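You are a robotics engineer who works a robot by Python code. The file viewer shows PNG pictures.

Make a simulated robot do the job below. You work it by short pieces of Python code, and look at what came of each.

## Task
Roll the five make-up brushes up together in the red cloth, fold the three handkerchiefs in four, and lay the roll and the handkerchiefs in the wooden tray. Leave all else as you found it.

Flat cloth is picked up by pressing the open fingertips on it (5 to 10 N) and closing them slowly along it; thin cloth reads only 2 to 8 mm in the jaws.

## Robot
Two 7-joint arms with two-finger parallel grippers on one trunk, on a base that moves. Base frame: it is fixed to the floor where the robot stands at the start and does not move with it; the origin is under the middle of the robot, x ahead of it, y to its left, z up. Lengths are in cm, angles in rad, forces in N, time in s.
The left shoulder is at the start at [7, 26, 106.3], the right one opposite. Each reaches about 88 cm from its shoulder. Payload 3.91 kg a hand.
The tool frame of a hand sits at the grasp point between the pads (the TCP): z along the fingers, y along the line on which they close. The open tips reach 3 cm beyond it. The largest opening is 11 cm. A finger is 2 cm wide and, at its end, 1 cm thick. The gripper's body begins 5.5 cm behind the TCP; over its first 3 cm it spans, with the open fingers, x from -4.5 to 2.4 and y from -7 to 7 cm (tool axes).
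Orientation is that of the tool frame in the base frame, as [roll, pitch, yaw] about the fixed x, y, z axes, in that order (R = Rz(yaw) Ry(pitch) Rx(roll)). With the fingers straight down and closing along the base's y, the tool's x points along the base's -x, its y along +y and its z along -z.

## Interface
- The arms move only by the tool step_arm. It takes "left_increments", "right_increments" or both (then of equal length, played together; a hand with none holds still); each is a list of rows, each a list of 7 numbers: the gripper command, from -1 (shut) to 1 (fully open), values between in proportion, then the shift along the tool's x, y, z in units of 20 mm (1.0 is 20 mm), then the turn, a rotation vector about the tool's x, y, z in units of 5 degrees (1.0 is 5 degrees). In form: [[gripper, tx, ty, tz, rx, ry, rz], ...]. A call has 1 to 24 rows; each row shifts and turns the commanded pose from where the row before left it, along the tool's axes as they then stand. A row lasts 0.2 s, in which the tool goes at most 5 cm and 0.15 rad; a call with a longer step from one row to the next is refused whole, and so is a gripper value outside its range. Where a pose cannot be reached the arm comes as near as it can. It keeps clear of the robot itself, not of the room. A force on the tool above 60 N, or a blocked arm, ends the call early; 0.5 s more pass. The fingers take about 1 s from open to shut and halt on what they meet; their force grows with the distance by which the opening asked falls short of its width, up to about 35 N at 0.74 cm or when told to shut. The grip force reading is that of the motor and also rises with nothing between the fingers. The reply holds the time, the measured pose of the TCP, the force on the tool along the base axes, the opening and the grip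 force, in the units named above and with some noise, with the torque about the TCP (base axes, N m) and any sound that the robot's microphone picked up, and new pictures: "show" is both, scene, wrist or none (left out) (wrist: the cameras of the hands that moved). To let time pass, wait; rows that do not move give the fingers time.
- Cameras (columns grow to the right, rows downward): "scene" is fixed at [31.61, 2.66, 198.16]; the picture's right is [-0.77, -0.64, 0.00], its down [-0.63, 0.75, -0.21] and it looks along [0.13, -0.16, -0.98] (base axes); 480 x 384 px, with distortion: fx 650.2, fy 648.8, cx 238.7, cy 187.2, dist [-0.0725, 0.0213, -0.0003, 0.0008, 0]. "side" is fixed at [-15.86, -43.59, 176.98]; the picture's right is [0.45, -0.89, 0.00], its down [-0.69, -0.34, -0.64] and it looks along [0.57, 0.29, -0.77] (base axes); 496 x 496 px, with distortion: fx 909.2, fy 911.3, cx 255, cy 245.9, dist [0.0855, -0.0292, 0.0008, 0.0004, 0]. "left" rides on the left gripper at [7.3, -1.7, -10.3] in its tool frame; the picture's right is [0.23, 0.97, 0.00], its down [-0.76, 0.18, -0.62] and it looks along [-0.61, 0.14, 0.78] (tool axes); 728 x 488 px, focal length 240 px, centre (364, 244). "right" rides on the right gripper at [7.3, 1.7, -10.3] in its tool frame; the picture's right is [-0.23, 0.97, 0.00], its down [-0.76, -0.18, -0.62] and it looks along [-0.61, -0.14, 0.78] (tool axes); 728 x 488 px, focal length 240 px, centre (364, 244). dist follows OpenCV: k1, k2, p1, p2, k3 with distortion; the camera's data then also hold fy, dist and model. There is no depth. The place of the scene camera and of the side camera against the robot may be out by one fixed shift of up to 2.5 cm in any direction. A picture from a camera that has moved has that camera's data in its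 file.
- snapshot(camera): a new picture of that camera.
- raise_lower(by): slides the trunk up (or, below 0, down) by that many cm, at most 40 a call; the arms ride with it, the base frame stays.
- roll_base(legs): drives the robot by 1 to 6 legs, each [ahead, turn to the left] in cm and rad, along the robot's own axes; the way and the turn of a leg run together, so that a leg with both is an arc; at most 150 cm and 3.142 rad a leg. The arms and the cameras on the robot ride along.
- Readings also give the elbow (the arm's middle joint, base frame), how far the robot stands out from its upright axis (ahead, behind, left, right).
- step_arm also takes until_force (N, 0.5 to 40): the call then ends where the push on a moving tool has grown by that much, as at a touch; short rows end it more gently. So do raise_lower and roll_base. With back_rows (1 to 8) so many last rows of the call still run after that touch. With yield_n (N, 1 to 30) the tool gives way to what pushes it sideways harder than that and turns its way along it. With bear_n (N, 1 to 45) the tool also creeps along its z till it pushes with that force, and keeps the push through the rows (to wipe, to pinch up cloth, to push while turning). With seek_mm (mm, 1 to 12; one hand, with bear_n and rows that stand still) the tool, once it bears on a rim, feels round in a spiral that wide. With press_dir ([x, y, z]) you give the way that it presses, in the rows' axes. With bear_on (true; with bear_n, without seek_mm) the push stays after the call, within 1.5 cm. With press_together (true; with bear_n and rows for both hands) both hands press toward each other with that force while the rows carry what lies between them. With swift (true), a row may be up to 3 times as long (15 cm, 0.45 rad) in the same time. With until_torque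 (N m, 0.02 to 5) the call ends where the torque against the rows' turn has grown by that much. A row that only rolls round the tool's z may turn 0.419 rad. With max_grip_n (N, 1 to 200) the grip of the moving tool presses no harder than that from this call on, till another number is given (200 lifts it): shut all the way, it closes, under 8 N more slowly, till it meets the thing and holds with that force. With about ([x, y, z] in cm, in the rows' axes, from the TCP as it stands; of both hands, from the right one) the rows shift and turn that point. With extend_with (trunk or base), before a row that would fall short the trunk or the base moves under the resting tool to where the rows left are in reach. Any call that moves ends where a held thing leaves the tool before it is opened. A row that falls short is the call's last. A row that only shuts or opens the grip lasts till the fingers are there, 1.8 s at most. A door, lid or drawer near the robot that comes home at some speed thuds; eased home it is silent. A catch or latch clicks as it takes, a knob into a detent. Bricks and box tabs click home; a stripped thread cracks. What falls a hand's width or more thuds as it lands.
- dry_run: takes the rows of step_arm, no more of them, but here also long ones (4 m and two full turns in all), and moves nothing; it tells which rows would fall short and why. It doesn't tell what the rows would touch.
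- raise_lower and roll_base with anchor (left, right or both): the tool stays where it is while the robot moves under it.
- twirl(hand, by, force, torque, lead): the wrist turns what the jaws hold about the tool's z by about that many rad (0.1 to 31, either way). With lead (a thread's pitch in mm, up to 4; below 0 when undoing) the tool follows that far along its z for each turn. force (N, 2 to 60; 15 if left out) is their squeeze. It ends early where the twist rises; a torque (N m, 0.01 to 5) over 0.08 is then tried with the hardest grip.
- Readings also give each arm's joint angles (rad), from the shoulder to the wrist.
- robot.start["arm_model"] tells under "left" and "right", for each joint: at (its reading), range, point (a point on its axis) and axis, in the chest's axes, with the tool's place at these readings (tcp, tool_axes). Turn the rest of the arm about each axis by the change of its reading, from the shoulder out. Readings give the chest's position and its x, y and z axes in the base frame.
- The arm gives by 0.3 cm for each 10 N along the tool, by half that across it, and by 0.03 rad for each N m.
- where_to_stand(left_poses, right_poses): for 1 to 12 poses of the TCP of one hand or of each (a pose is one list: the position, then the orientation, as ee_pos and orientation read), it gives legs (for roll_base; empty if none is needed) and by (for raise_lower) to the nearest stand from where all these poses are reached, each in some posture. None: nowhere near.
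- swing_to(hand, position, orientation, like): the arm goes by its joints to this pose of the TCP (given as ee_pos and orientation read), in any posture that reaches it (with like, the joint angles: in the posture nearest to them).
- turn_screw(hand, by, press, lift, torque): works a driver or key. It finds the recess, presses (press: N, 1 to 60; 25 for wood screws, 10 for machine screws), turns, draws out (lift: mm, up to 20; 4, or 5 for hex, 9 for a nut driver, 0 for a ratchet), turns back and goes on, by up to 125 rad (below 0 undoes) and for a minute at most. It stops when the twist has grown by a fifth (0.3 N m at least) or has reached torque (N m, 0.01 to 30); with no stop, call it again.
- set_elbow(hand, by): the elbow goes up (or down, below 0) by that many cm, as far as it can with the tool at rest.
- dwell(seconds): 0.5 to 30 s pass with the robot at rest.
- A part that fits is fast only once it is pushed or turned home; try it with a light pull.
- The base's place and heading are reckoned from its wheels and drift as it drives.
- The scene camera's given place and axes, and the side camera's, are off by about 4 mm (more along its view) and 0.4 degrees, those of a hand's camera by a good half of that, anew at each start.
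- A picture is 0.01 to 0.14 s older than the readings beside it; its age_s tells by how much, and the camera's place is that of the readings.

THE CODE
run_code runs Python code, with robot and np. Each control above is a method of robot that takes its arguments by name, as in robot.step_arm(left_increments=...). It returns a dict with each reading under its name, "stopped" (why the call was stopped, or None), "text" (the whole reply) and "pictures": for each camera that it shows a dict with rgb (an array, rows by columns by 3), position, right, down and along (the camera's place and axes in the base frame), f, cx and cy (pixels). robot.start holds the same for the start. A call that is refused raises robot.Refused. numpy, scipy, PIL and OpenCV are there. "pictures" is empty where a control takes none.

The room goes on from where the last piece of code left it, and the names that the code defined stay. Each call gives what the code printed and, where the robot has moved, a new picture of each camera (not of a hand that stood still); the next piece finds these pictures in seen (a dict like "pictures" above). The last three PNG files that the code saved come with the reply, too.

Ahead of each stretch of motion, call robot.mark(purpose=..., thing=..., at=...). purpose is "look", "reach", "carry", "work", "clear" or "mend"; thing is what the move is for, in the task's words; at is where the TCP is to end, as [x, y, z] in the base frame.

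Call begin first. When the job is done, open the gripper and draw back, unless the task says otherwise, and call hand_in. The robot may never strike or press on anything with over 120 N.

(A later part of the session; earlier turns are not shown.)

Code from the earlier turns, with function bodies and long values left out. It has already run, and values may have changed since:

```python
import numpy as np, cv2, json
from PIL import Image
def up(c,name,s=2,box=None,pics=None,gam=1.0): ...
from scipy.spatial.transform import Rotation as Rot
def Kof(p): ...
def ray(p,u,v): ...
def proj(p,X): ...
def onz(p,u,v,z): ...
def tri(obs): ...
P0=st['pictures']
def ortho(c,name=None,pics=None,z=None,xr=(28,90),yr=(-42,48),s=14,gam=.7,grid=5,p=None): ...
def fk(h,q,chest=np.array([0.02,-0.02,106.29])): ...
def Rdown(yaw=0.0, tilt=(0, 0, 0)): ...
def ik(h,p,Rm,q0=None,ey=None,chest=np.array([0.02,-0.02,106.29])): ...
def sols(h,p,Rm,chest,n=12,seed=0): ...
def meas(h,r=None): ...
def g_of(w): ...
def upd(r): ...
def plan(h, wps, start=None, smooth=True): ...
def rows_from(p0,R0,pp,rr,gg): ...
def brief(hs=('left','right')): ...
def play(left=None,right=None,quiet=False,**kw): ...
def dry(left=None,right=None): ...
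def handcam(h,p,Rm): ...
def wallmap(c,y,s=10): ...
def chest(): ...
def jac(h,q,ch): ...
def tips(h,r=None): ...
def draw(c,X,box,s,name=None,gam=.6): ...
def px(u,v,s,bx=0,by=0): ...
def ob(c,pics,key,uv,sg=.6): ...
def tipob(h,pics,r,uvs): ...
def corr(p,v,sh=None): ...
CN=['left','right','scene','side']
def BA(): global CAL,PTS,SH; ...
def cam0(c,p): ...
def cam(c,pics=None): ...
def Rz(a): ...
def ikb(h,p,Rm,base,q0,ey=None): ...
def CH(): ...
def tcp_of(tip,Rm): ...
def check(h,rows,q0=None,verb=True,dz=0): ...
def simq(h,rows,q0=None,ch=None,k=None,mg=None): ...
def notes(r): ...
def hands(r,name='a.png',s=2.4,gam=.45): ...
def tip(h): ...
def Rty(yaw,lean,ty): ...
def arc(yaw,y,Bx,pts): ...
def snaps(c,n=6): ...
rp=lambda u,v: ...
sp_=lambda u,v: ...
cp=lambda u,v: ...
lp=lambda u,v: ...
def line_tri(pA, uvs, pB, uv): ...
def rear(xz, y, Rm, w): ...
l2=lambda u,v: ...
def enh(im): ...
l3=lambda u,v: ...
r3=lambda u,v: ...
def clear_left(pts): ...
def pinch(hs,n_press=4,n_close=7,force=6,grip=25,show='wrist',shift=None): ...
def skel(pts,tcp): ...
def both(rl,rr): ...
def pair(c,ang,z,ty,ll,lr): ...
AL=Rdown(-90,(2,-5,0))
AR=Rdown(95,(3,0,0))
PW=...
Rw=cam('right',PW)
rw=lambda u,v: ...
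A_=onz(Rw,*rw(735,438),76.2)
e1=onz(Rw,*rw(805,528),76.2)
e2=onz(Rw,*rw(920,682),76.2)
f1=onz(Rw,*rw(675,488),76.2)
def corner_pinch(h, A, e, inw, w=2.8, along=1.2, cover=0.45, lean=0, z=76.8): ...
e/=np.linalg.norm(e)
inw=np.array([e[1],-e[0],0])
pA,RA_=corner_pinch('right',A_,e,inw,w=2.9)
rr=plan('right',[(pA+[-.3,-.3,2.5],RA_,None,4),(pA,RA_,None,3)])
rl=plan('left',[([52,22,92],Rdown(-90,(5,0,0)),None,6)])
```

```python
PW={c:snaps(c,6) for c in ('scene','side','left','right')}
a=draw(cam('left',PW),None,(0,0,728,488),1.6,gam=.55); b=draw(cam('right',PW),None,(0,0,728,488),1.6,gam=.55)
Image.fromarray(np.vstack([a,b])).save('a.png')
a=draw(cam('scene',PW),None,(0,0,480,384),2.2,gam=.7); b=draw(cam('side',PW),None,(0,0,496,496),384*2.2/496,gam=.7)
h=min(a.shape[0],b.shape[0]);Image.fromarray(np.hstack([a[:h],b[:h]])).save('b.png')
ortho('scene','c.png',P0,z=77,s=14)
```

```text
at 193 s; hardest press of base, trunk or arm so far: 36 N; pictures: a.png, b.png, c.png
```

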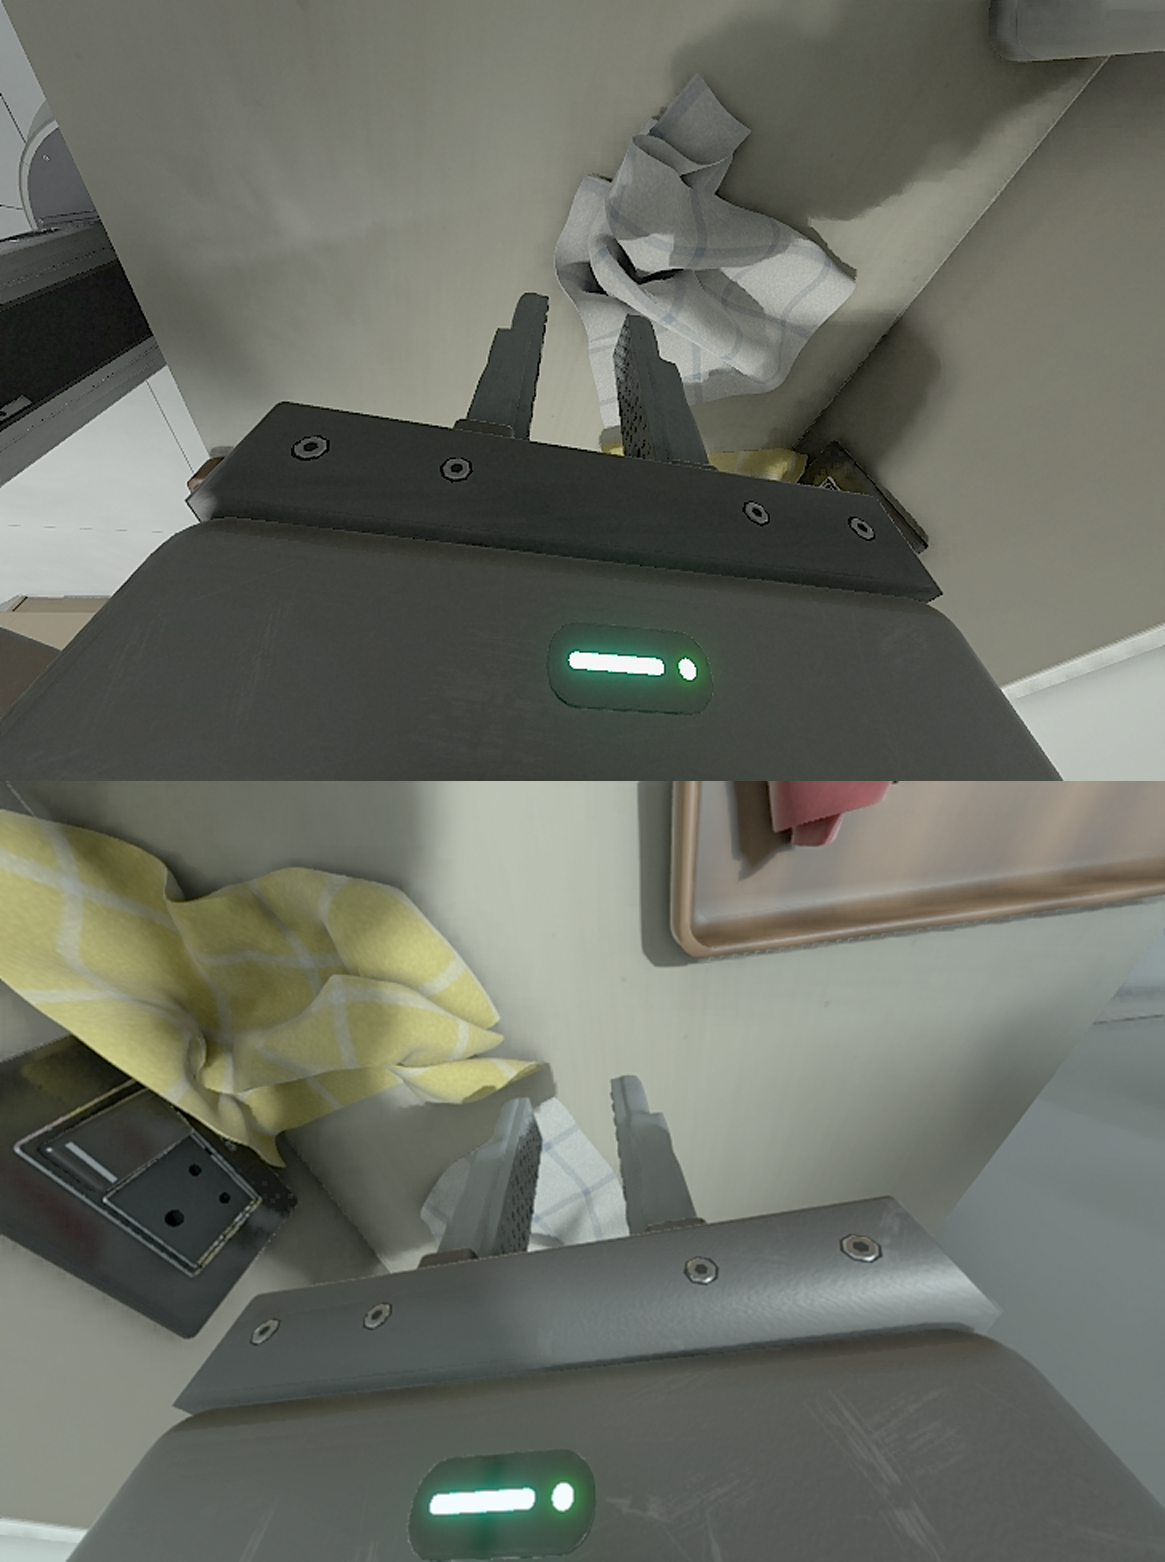

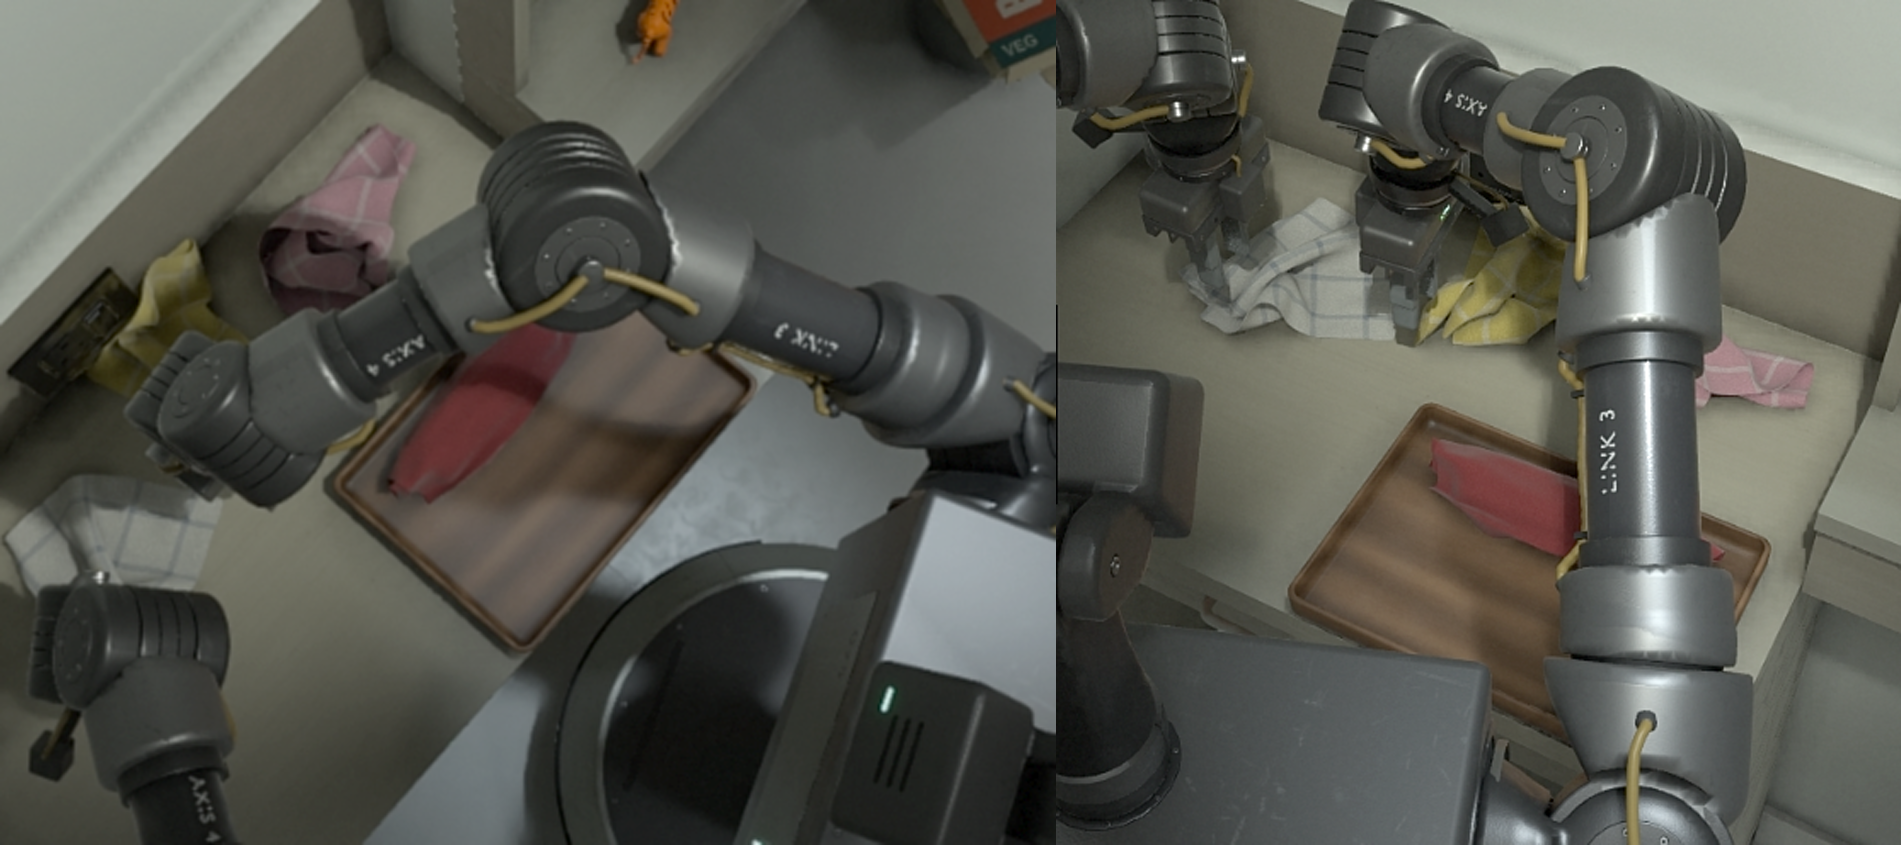

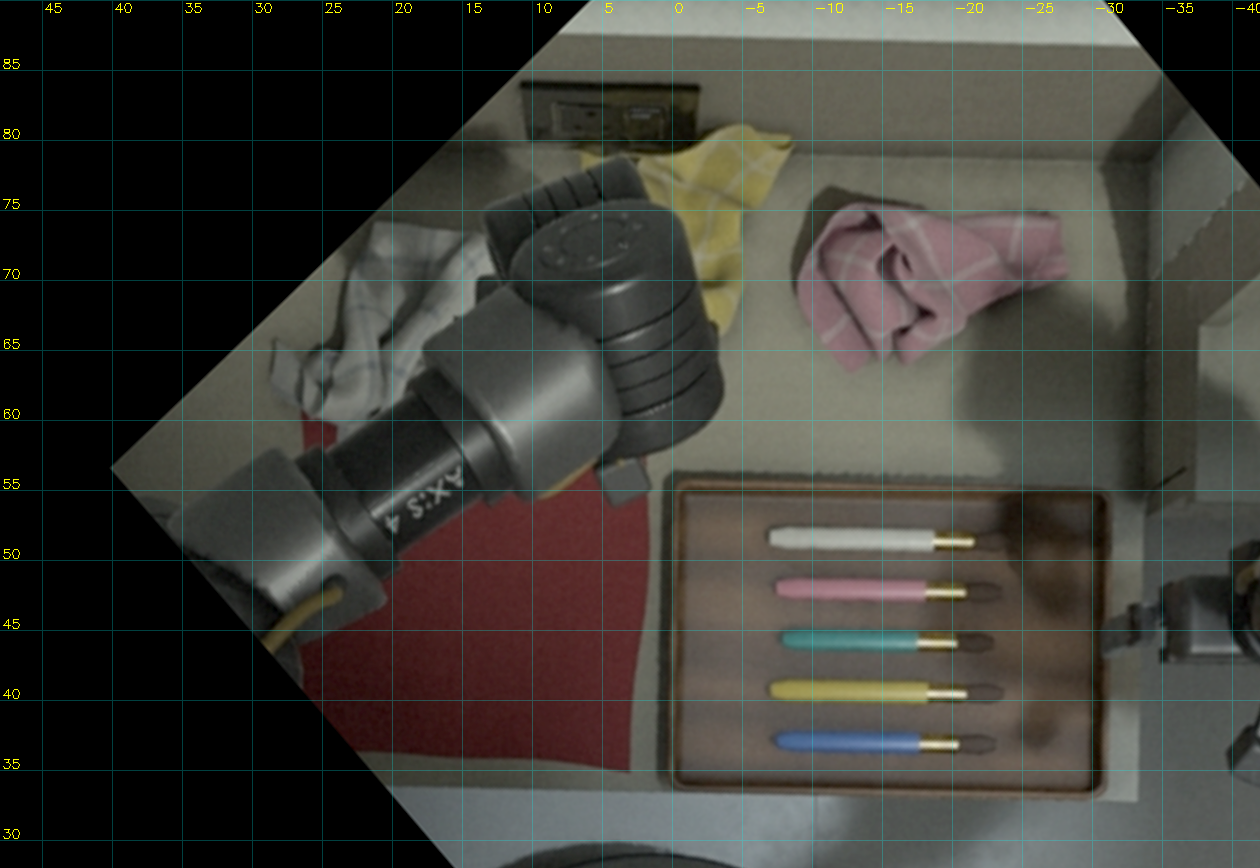

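```python
def Rside(h,phi,t):
    # fingers lean by t deg from straight down toward azimuth phi; camera behind/below
    ax=np.array([np.sin(np.radians(phi)),-np.cos(np.radians(phi)),0])
    return Rot.from_rotvec(np.radians(t)*ax).as_matrix()@Rdown(phi)
Rt=Rside('left',-60,45);print(Rt.round(2))
print(pA,RA_.round(2))
for phi in(-75,-60,-45):
  for P in [(45,12,96),(43,13,94)]:
    print(phi,P)
    rl=plan('left',[(P,Rside('left',phi,45),4,12)])
    rr=plan('right',[(pA+[0,0,2.5],RA_,2.8,8),(pA,None,None,3)])
    both(rl,rr)
o=check('right',rr);q0=o[-1][0]
for P,Rm in [((51,-1,118),Rdown(100,(20,0,0))),((52,1,116),Rdown(110,(15,-10,0)))]:
    r2=plan('right',[((60,8,95),None,0,8),(P,Rm,0,10)],start=(pA,RA_));check('right',r2,q0=q0)
```

```text
[[-0.35  0.87  0.35]
 [ 0.61  0.5  -0.61]
 [-0.71 -0.   -0.71]]
[63.22  8.42 79.8 ] [[ 0.39 -0.92  0.  ]
 [-0.92 -0.39  0.  ]
 [ 0.    0.   -1.  ]]
-75 (45, 12, 96)
left: end elbow [ 19.69  44.75 111.93] q [ 2.01  0.68 -1.68  1.93 -0.75  0.56  1.56] err 0.00 elbow ymax/xmax 44.7/29.7 gaps wall/dryer [-9.85 -1.22]
right: end elbow [ 45.01 -10.39 108.17] q [ 1.9  -0.3  -2.4   0.75 -1.1   0.87  1.05] err 0.00 elbow ymax/xmax -10.4/46.6
arm-arm min 14.4 end 15.9
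dry: every row is in reach
-75 (43, 13, 94)
left: end elbow [ 18.06  46.16 111.  ] q [ 2.    0.74 -1.71  2.01 -0.72  0.52  1.56] err 0.00 elbow ymax/xmax 46.2/29.7 gaps wall/dryer [-11.26  -1.06]
right: end elbow [ 45.01 -10.39 108.17] q [ 1.9  -0.3  -2.4   0.75 -1.1   0.87  1.05] err 0.00 elbow ymax/xmax -10.4/46.6
arm-arm min 16.2 end 18.5
dry: every row is in reach
-60 (45, 12, 96)
left: end elbow [ 18.41  45.31 112.51] q [ 2.04  0.71 -1.67  2.06 -0.75  0.32  1.83] err 0.00 elbow ymax/xmax 45.3/29.7 gaps wall/dryer [-10.41  -0.59]
right: end elbow [ 45.01 -10.39 108.17] q [ 1.9  -0.3  -2.4   0.75 -1.1   0.87  1.05] err 0.00 elbow ymax/xmax -10.4/46.6
arm-arm min 14.7 end 16.7
dry: every row is in reach
-60 (43, 13, 94)
left: end elbow [ 16.82  46.65 111.53] q [ 2.03  0.77 -1.71  2.14 -0.72  0.28  1.83] err 0.00 elbow ymax/xmax 46.7/29.6 gaps wall/dryer [-11.75  -0.42]
right: end elbow [ 45.01 -10.39 108.17] q [ 1.9  -0.3  -2.4   0.75 -1.1   0.87  1.05] err 0.00 elbow ymax/xmax -10.4/46.6
arm-arm min 16.3 end 19.3
dry: every row is in reach
-45 (45, 12, 96)
left: end elbow [ 18.14  44.73 114.06] q [ 2.1   0.7  -1.69  2.17 -0.8   0.1   2.13] err 0.00 elbow ymax/xmax 44.7/29.6 gaps wall/dryer [-9.83  0.12]
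right: end elbow [ 45.01 -10.39 108.17] q [ 1.9  -0.3  -2.4   0.75 -1.1   0.87  1.05] err 0.00 elbow ymax/xmax -10.4/46.6
arm-arm min 15.0 end 17.2
dry: every row is in reach
-45 (43, 13, 94)
left: end elbow [ 16.71  46.04 113.07] q [ 2.09  0.75 -1.72  2.26 -0.77  0.05  2.12] err 0.00 elbow ymax/xmax 46.0/29.5 gaps wall/dryer [-11.14   0.13]
right: end elbow [ 45.01 -10.39 108.17] q [ 1.9  -0.3  -2.4   0.75 -1.1   0.87  1.05] err 0.00 elbow ymax/xmax -10.4/46.6
arm-arm min 16.4 end 19.8
dry: every row is in reach
right: end elbow [ 45.01 -10.39 108.17] q [ 1.9  -0.3  -2.4   0.75 -1.1   0.87  1.05] err 0.00 elbow ymax/xmax -10.4/46.6
right: end elbow [ 35.68 -29.02 131.39] q [ 2.64  0.11 -2.03  1.18 -1.27  1.15  1.37] err 0.00 elbow ymax/xmax -10.3/44.9
right: end elbow [ 34.51 -26.74 131.62] q [ 2.65  0.04 -2.04  1.24 -1.23  0.98  1.25] err 0.00 elbow ymax/xmax -10.3/44.9
at 193 s; hardest press of base, trunk or arm so far: 36 N; pictures: scene, side
```

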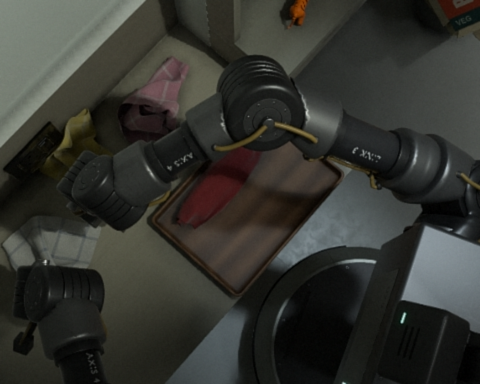

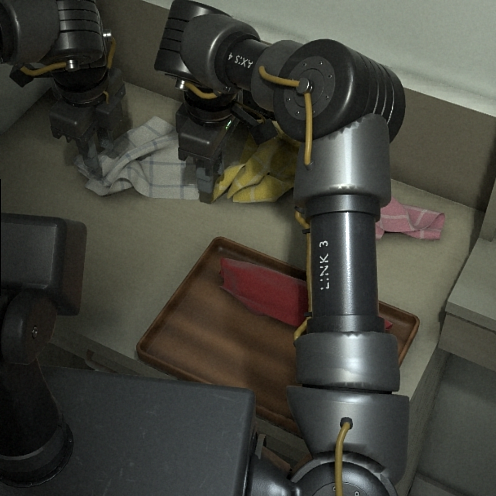

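```python
for t in (30,45):
  for phi in (-90,-60,-30,0):
    print('t',t,'phi',phi)
    for y in (12,6,0,-6,-12):
        s=''
        for x in (44,50,56,62):
            rl=plan('left',[((x,y,93),Rside('left',phi,t),4,10)])
            o=check('left',rl,verb=False);g=clear_left(o[-1][1])
            s+=f' | x{x} ey {o[-1][1][3][1]:5.1f} d {g[1]:4.1f} e{o[-1][2]:.0f}'
        print(f'  y{y:4d}',s)
```

```text
t 30 phi -90
  y  12  | x44 ey  40.0 d  0.9 e0 | x50 ey  36.3 d -1.3 e0 | x56 ey  31.2 d -0.3 e0 | x62 ey  23.2 d  2.7 e0
  y   6  | x44 ey  37.0 d  3.4 e0 | x50 ey  33.5 d  2.0 e0 | x56 ey  28.6 d  1.8 e0 | x62 ey  20.9 d  5.0 e0
  y   0  | x44 ey  33.1 d  5.1 e0 | x50 ey  29.9 d  3.2 e0 | x56 ey  25.2 d  3.5 e0 | x62 ey  17.5 d  8.1 e0
  y  -6  | x44 ey  28.5 d  4.7 e0 | x50 ey  25.5 d  4.2 e0 | x56 ey  20.9 d  5.8 e0 | x62 ey  13.1 d 12.0 e0
  y -12  | x44 ey  23.4 d  4.9 e0 | x50 ey  20.5 d  6.1 e0 | x56 ey  15.8 d  9.5 e0 | x62 ey   9.0 d 15.9 e0
t 30 phi -60
  y  12  | x44 ey  41.7 d  4.1 e0 | x50 ey  39.1 d  0.4 e0 | x56 ey  35.6 d -0.5 e0 | x62 ey  30.6 d -0.2 e0
  y   6  | x44 ey  38.0 d  6.3 e0 | x50 ey  35.6 d  3.7 e0 | x56 ey  32.3 d  2.0 e0 | x62 ey  27.5 d  1.8 e0
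  y   0  | x44 ey  33.4 d  6.8 e0 | x50 ey  31.4 d  4.4 e0 | x56 ey  28.3 d  3.0 e0 | x62 ey  23.6 d  4.3 e0
  y  -6  | x44 ey  28.3 d  5.6 e0 | x50 ey  26.6 d  4.5 e0 | x56 ey  23.7 d  4.5 e0 | x62 ey  18.9 d  7.1 e0
  y -12  | x44 ey  22.7 d  5.8 e0 | x50 ey  21.2 d  5.9 e0 | x56 ey  18.4 d  7.5 e0 | x62 ey  13.4 d 11.7 e0
t 30 phi -30
  y  12  | x44 ey  39.5 d  8.1 e0 | x50 ey  37.8 d  4.2 e0 | x56 ey  35.2 d  2.0 e0 | x62 ey  31.6 d  1.0 e0
  y   6  | x44 ey  34.8 d  9.6 e0 | x50 ey  33.5 d  6.4 e0 | x56 ey  31.2 d  3.9 e0 | x62 ey  27.7 d  2.6 e0
  y   0  | x44 ey  29.4 d  7.9 e0 | x50 ey  28.5 d  6.0 e0 | x56 ey  26.5 d  4.6 e0 | x62 ey  23.2 d  4.7 e0
  y  -6  | x44 ey  23.6 d  7.2 e0 | x50 ey  23.1 d  6.1 e0 | x56 ey  21.3 d  6.0 e0 | x62 ey  18.0 d  7.8 e0
  y -12  | x44 ey  17.8 d  9.7 e0 | x50 ey  17.4 d  9.2 e0 | x56 ey  15.7 d  9.9 e0 | x62 ey  12.2 d 12.8 e0
t 30 phi 0
  y  12  | x44 ey  35.7 d  8.7 e4 | x50 ey  32.9 d  7.6 e0 | x56 ey  30.9 d  4.8 e0 | x62 ey  27.9 d  2.9 e0
  y   6  | x44 ey  30.8 d  8.1 e7 | x50 ey  28.2 d  6.6 e2 | x56 ey  26.2 d  5.5 e0 | x62 ey  23.3 d  5.0 e0
  y   0  | x44 ey  24.8 d  7.6 e9 | x50 ey  22.6 d  6.9 e4 | x56 ey  20.9 d  6.8 e0 | x62 ey  18.1 d  8.0 e0
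  y  -6  | x44 ey  17.5 d 10.4 e9 | x50 ey  16.3 d 10.5 e4 | x56 ey  15.3 d 10.7 e0 | x62 ey  12.3 d 12.8 e0
  y -12  | x44 ey   9.7 d 16.6 e9 | x50 ey   8.9 d 16.7 e6 | x56 ey   9.3 d 16.0 e0 | x62 ey   8.1 d 16.9 e2
t 45 phi -90
  y  12  | x44 ey  43.9 d  0.3 e0 | x50 ey  40.5 d -0.5 e0 | x56 ey  35.7 d -1.2 e0 | x62 ey  28.1 d  0.2 e0
  y   6  | x44 ey  41.4 d  2.3 e0 | x50 ey  38.1 d  0.8 e0 | x56 ey  33.6 d  1.5 e0 | x62 ey  26.4 d  2.4 e0
  y   0  | x44 ey  37.9 d  4.4 e0 | x50 ey  34.9 d  3.3 e0 | x56 ey  30.5 d  2.8 e0 | x62 ey  23.7 d  4.4 e0
  y  -6  | x44 ey  33.7 d  5.1 e0 | x50 ey  30.9 d  3.8 e0 | x56 ey  26.7 d  3.9 e0 | x62 ey  19.9 d  7.1 e0
  y -12  | x44 ey  28.7 d  4.5 e0 | x50 ey  26.2 d  4.5 e0 | x56 ey  22.1 d  5.8 e0 | x62 ey  15.1 d 10.9 e0
t 45 phi -60
  y  12  | x44 ey  46.0 d  4.9 e0 | x50 ey  43.7 d  1.0 e0 | x56 ey  40.8 d  0.1 e0 | x62 ey  36.7 d -0.5 e0
  y   6  | x44 ey  42.7 d  6.4 e0 | x50 ey  40.6 d  2.9 e0 | x56 ey  37.8 d  1.7 e0 | x62 ey  33.9 d  2.3 e0
  y   0  | x44 ey  38.4 d  7.7 e0 | x50 ey  36.7 d  5.2 e0 | x56 ey  34.1 d  3.8 e0 | x62 ey  30.4 d  3.2 e0
  y  -6  | x44 ey  33.2 d  5.9 e0 | x50 ey  32.0 d  4.5 e0 | x56 ey  29.7 d  3.8 e0 | x62 ey  26.1 d  4.5 e0
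  y -12  | x44 ey  27.5 d  4.0 e0 | x50 ey  26.7 d  3.9 e0 | x56 ey  24.7 d  4.5 e0 | x62 ey  21.2 d  6.3 e0
t 45 phi -30
  y  12  | x44 ey  43.1 d  9.9 e0 | x50 ey  41.8 d  5.5 e0 | x56 ey  39.9 d  2.0 e0 | x62 ey  37.1 d  1.2 e0
  y   6  | x44 ey  37.9 d 10.9 e0 | x50 ey  37.3 d  7.3 e0 | x56 ey  35.8 d  4.6 e0 | x62 ey  33.3 d  3.0 e0
  y   0  | x44 ey  31.7 d  8.5 e0 | x50 ey  32.0 d  6.0 e0 | x56 ey  31.0 d  4.2 e0 | x62 ey  28.8 d  3.3 e0
  y  -6  | x44 ey  25.4 d  6.8 e0 | x50 ey  26.2 d  5.0 e0 | x56 ey  25.6 d  4.0 e0 | x62 ey  23.8 d  4.4 e0
  y -12  | x44 ey  20.3 d  7.7 e2 | x50 ey  20.2 d  6.9 e0 | x56 ey  20.0 d  6.4 e0 | x62 ey  18.3 d  7.6 e0
t 45 phi 0
  y  12  | x44 ey  38.6 d  8.6 e7 | x50 ey  35.0 d  8.0 e2 | x56 ey  33.0 d  5.8 e0 | x62 ey  31.3 d  3.5 e0
  y   6  | x44 ey  33.9 d  8.5 e10 | x50 ey  30.3 d  6.3 e5 | x56 ey  28.4 d  4.8 e2 | x62 ey  26.4 d  4.2 e0
  y   0  | x44 ey  27.9 d  6.8 e12 | x50 ey  24.7 d  5.8 e7 | x56 ey  22.6 d  5.7 e2 | x62 ey  21.0 d  5.9 e0
  y  -6  | x44 ey  19.9 d  8.1 e13 | x50 ey  18.0 d  8.5 e9 | x56 ey  16.5 d  9.2 e4 | x62 ey  15.3 d 10.0 e0
  y -12  | x44 ey  11.0 d 14.8 e14 | x50 ey  10.3 d 15.1 e9 | x56 ey   9.9 d 15.1 e4 | x62 ey   9.4 d 15.5 e0
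at 193 s; hardest press of base, trunk or arm so far: 36 N; pictures: none, as the robot has not moved
```

```python
rl=plan('left',[((51,14,94),Rside('left',-80,3)@np.eye(3),4,10)])
RLw=Rdown(-75,(0,-12,0))
rl=plan('left',[((51,15,94),RLw,4,10)])
rr=plan('right',[(pA+[0,-0.3,2.2],RA_,2.8,8),(pA,None,None,3)])
ok=both(rl,rr)
```

```text
left: end elbow [ 25.86  29.69 122.32] q [ 2.28  0.21 -1.99  1.66 -1.15  0.48  1.4 ] err 0.00 elbow ymax/xmax 29.7/30.0 gaps wall/dryer [5.21 3.3 ]
right: end elbow [ 45.01 -10.37 108.14] q [ 1.9  -0.3  -2.39  0.75 -1.11  0.87  1.05] err 0.00 elbow ymax/xmax -10.4/46.6
arm-arm min 10.2 end 10.2
dry: every row is in reach
at 193 s; hardest press of base, trunk or arm so far: 36 N; pictures: scene, side
```

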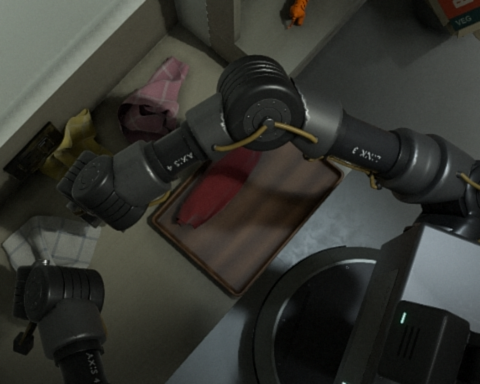

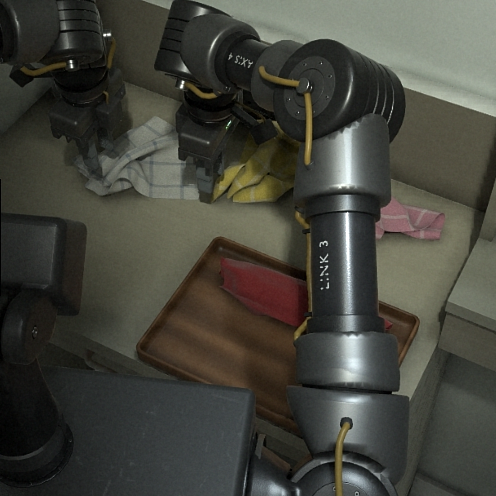

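```python
for P,Rm in [((48,17,93),Rdown(-75,(0,-12,0))),((49,18,92),Rdown(-70,(0,-15,0))),((47,15,94),Rdown(-60,(0,-15,0))),((50,19,90),Rdown(-80,(0,-12,0)))]:
    rl=plan('left',[(P,Rm,4,10)]);print(P);both(rl,rr)
```

```text
(48, 17, 93)
left: end elbow [ 23.98  32.68 122.29] q [ 2.29  0.3  -1.99  1.81 -1.14  0.43  1.44] err 0.00 elbow ymax/xmax 32.7/29.9 gaps wall/dryer [2.22 3.15]
right: end elbow [ 45.01 -10.37 108.14] q [ 1.9  -0.3  -2.39  0.75 -1.11  0.87  1.05] err 0.00 elbow ymax/xmax -10.4/46.6
arm-arm min 13.4 end 13.9
dry: every row is in reach
(49, 18, 92)
left: end elbow [ 24.07  33.76 121.34] q [ 2.27  0.33 -1.99  1.82 -1.12  0.35  1.52] err 0.00 elbow ymax/xmax 33.8/29.9 gaps wall/dryer [1.14 2.96]
right: end elbow [ 45.01 -10.37 108.14] q [ 1.9  -0.3  -2.39  0.75 -1.11  0.87  1.05] err 0.00 elbow ymax/xmax -10.4/46.6
arm-arm min 13.9 end 14.3
dry: every row is in reach
(47, 15, 94)
left: end elbow [ 23.71  32.66 122.58] q [ 2.3   0.31 -1.91  1.88 -1.16  0.37  1.79] err 0.00 elbow ymax/xmax 32.7/29.9 gaps wall/dryer [2.24 3.16]
right: end elbow [ 45.01 -10.37 108.14] q [ 1.9  -0.3  -2.39  0.75 -1.11  0.87  1.05] err 0.00 elbow ymax/xmax -10.4/46.6
arm-arm min 13.2 end 13.9
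dry: every row is in reach
(50, 19, 90)
left: end elbow [ 25.23  33.26 120.45] q [ 2.24  0.31 -2.05  1.75 -1.09  0.39  1.29] err 0.00 elbow ymax/xmax 33.3/30.0 gaps wall/dryer [1.64 2.9 ]
right: end elbow [ 45.01 -10.37 108.14] q [ 1.9  -0.3  -2.39  0.75 -1.11  0.87  1.05] err 0.00 elbow ymax/xmax -10.4/46.6
arm-arm min 13.8 end 14.2
dry: every row is in reach
at 193 s; hardest press of base, trunk or arm so far: 36 N; pictures: scene, side
```

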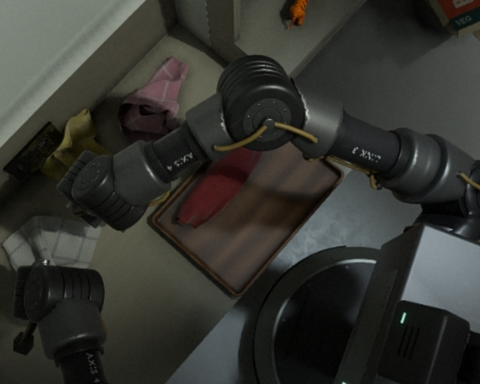

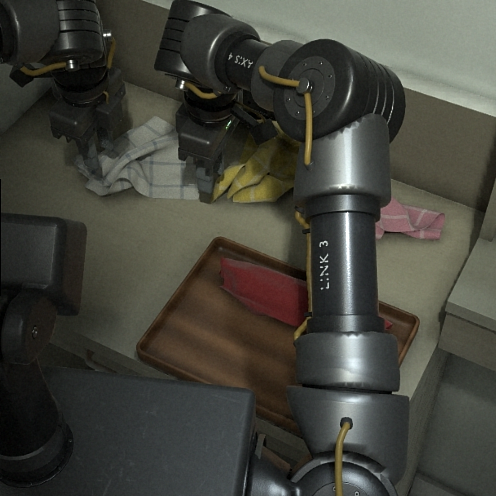

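```python
rl=plan('left',[((46,13,94),Rdown(-60,(0,-15,0)),4,10)])
if both(rl,rr):
    robot.mark(purpose='reach',thing='near corner of the white handkerchief',at=[float(x) for x in pA])
    r=play(rl,rr,show='wrist')
    c=cam('right',r['pictures'])
    p,Rm=meas('right');t=tip('right')
    X=[t+Rm[:,1]*s*1.4+Rm[:,0]*k for s in(-1,1) for k in(-1,1)];X=[[x[0],x[1],76.3] for x in X]
    draw(c,np.array(X+[[61.94,6.57,76.3]]),(230,80,480,300),4,'a.png')
```

```text
left: end elbow [ 24.01  31.71 122.95] q [ 2.3   0.28 -1.88  1.92 -1.16  0.37  1.86] err 0.00 elbow ymax/xmax 31.7/29.9 gaps wall/dryer [3.19 3.23]
right: end elbow [ 45.01 -10.37 108.14] q [ 1.9  -0.3  -2.39  0.75 -1.11  0.87  1.05] err 0.00 elbow ymax/xmax -10.4/46.6
arm-arm min 12.9 end 13.8
dry: every row is in reach
left pos [46.08 13.01 94.04] F [0.2 0.2 0.2] w 3.96 gf 0.1 elb [ 24.1  31.7 122.9] q [ 2.3   0.28 -1.87  1.92 -1.17  0.37  1.86]
right pos [63.26  8.41 79.79] F [ 0.4 -0.6  0. ] w 2.9 gf 0.1 elb [ 45.  -10.7 109.1] q [ 1.93 -0.29 -2.46  0.81 -0.99  0.91  1.15]
at 196 s; hardest press of base, trunk or arm so far: 36 N; pictures: scene, right, left, side, a.png
```

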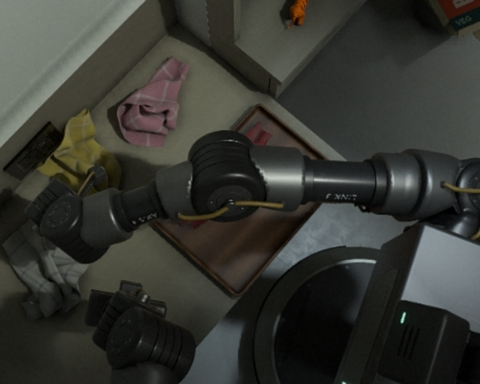

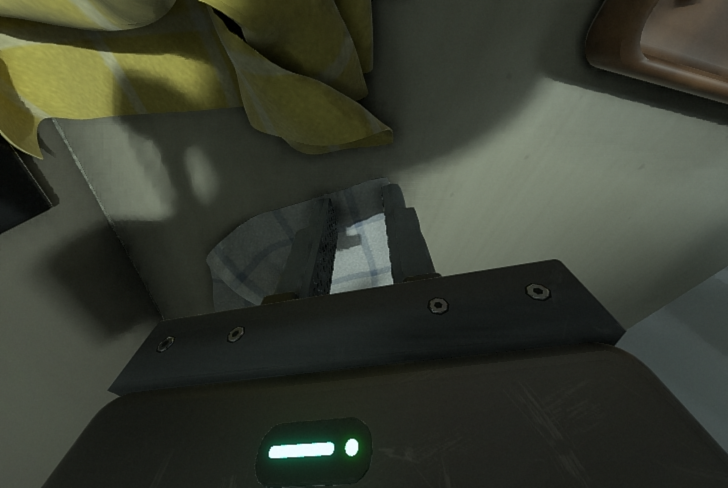

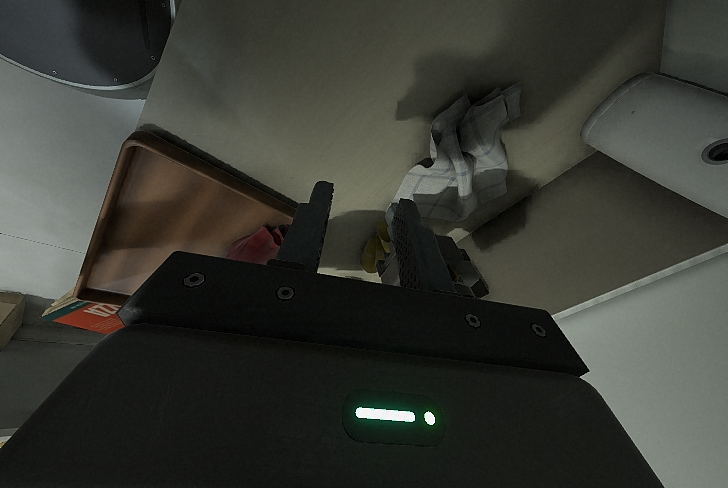

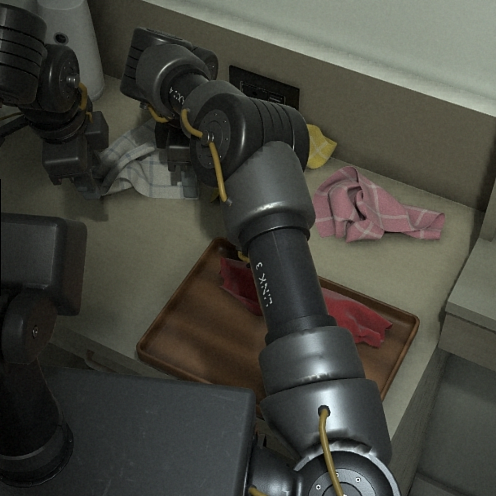

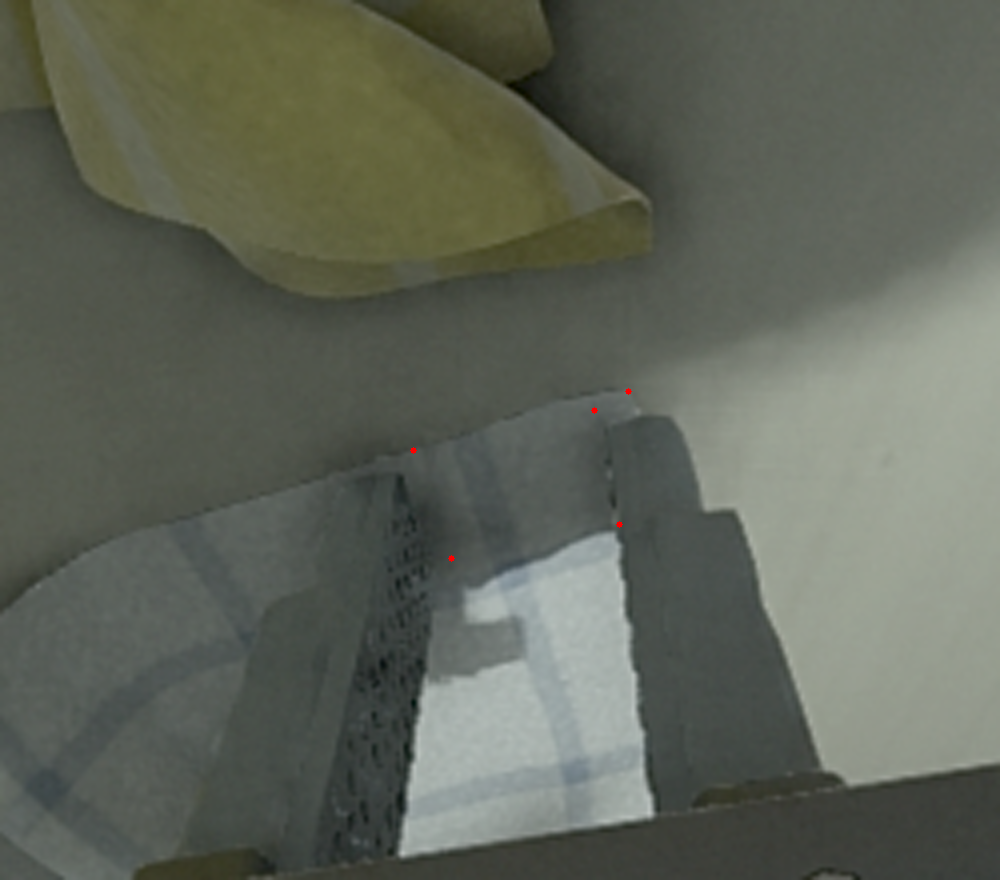

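```python
PA={c:snaps(c,6) for c in ('scene','side','left','right')}
robot.mark(purpose='reach',thing='near corner of the white handkerchief',at=[63.2,8.4,79.25])
r=pinch(['right'])
draw(cam('right',r['pictures']),None,(230,80,480,300),4,'a.png')
```

```text
right pos [63.28  8.47 79.1 ] F [-0.3 -0.6  5.7] w 0.0 gf 22.3 elb [ 45.2 -10.8 108.6] q [ 1.92 -0.29 -2.44  0.81 -0.99  0.88  1.16]
at 200 s; hardest press of base, trunk or arm so far: 36 N; pictures: scene, right, side, a.png
```

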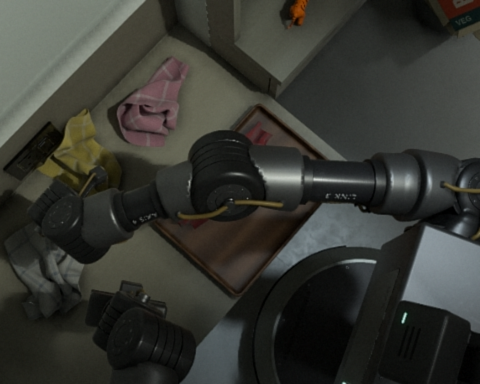

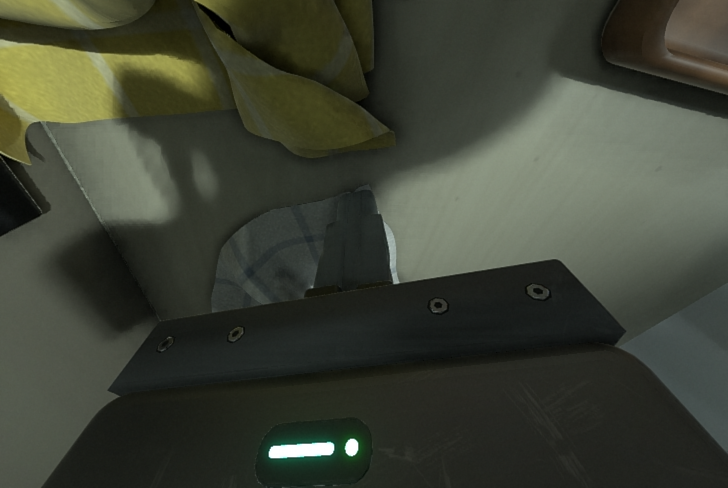

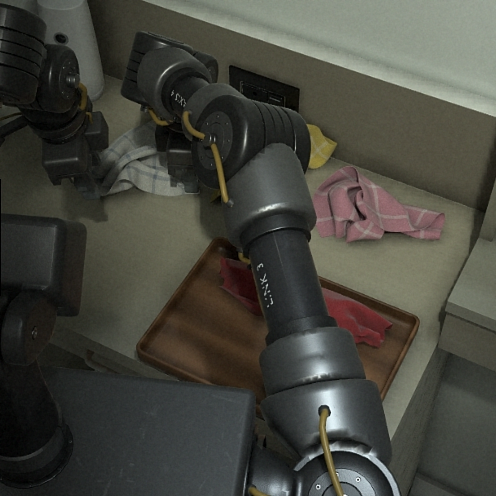

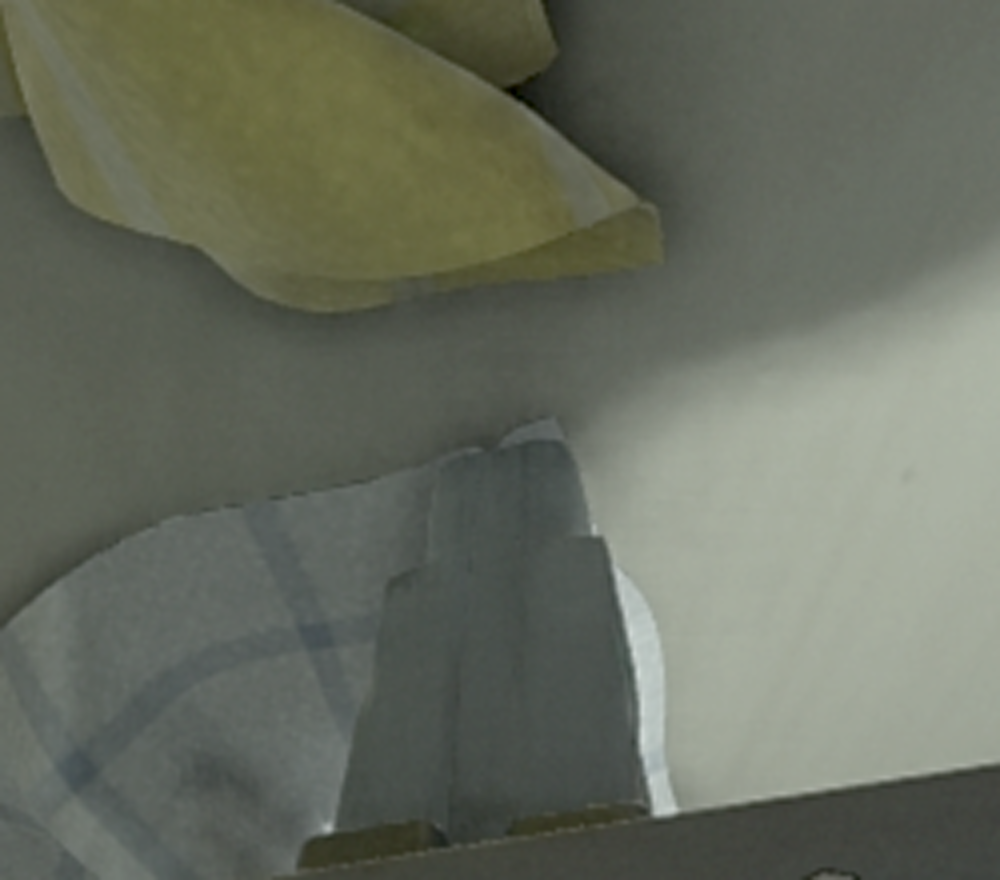

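```python
robot.mark(purpose='carry',thing='white handkerchief, lifted by a corner to hang free',at=[56,-7,119])
p,Rm=meas('right')
r=play(None,plan('right',[(p+[0,0.5,7],None,0,5)]),show='wrist')
draw(cam('right',r['pictures']),None,(230,80,480,300),4,'a.png')
```

```text
right pos [63.29  8.96 85.76] F [ 0.6 -0.2 -0.6] w 0.0 gf 22.5 elb [ 43.1  -9.8 111.6] q [ 2.01 -0.34 -2.53  0.73 -1.01  1.07  1.12]
at 202 s; hardest press of base, trunk or arm so far: 36 N; pictures: scene, right, side, a.png
```

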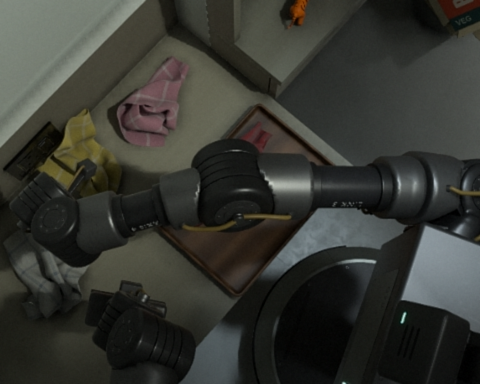

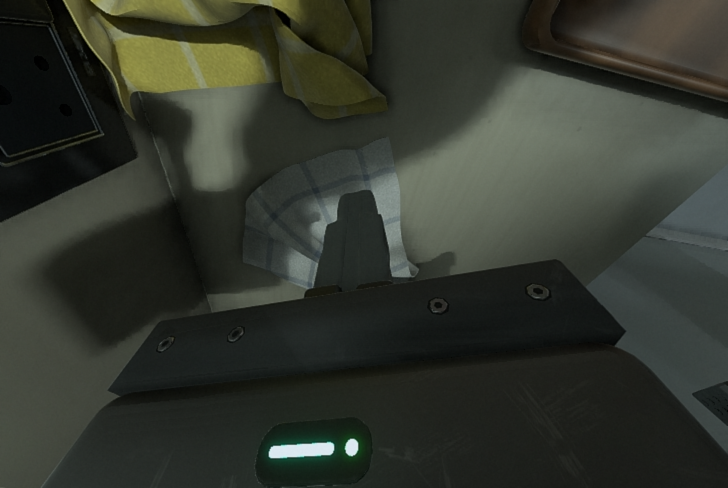

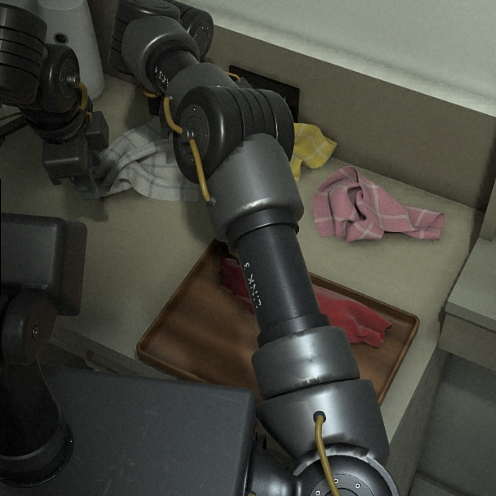

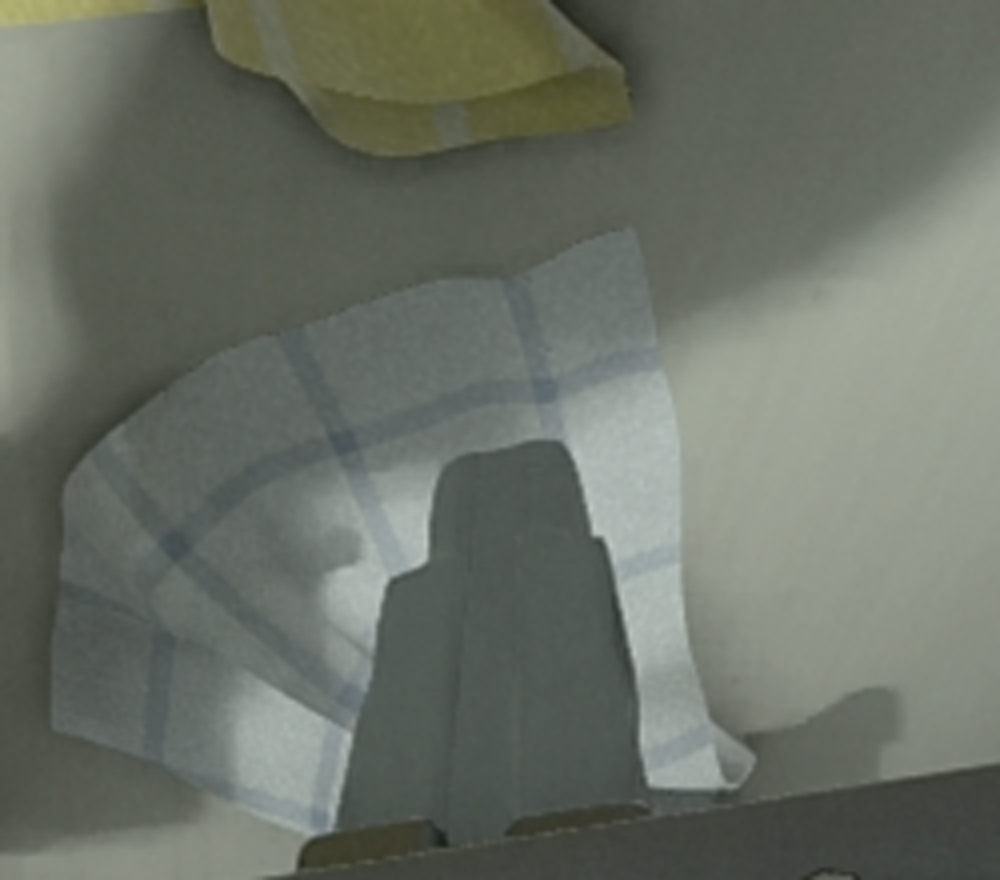

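```python
PB={'right':snaps('right',10)}
c=cam('right',PB)
ortho('right','a.png',PB,z=76.25,xr=(57,76),yr=(2,20),s=50,grid=1,gam=.55)
draw(cam('right',PA),None,(0,0,420,170),3.5,'b.png',gam=.5)
a=draw(cam('left',PW),None,(330,30,560,280),5,'c.png',gam=.7)
```

```text
at 202 s; hardest press of base, trunk or arm so far: 36 N; pictures: a.png, b.png, c.png
```

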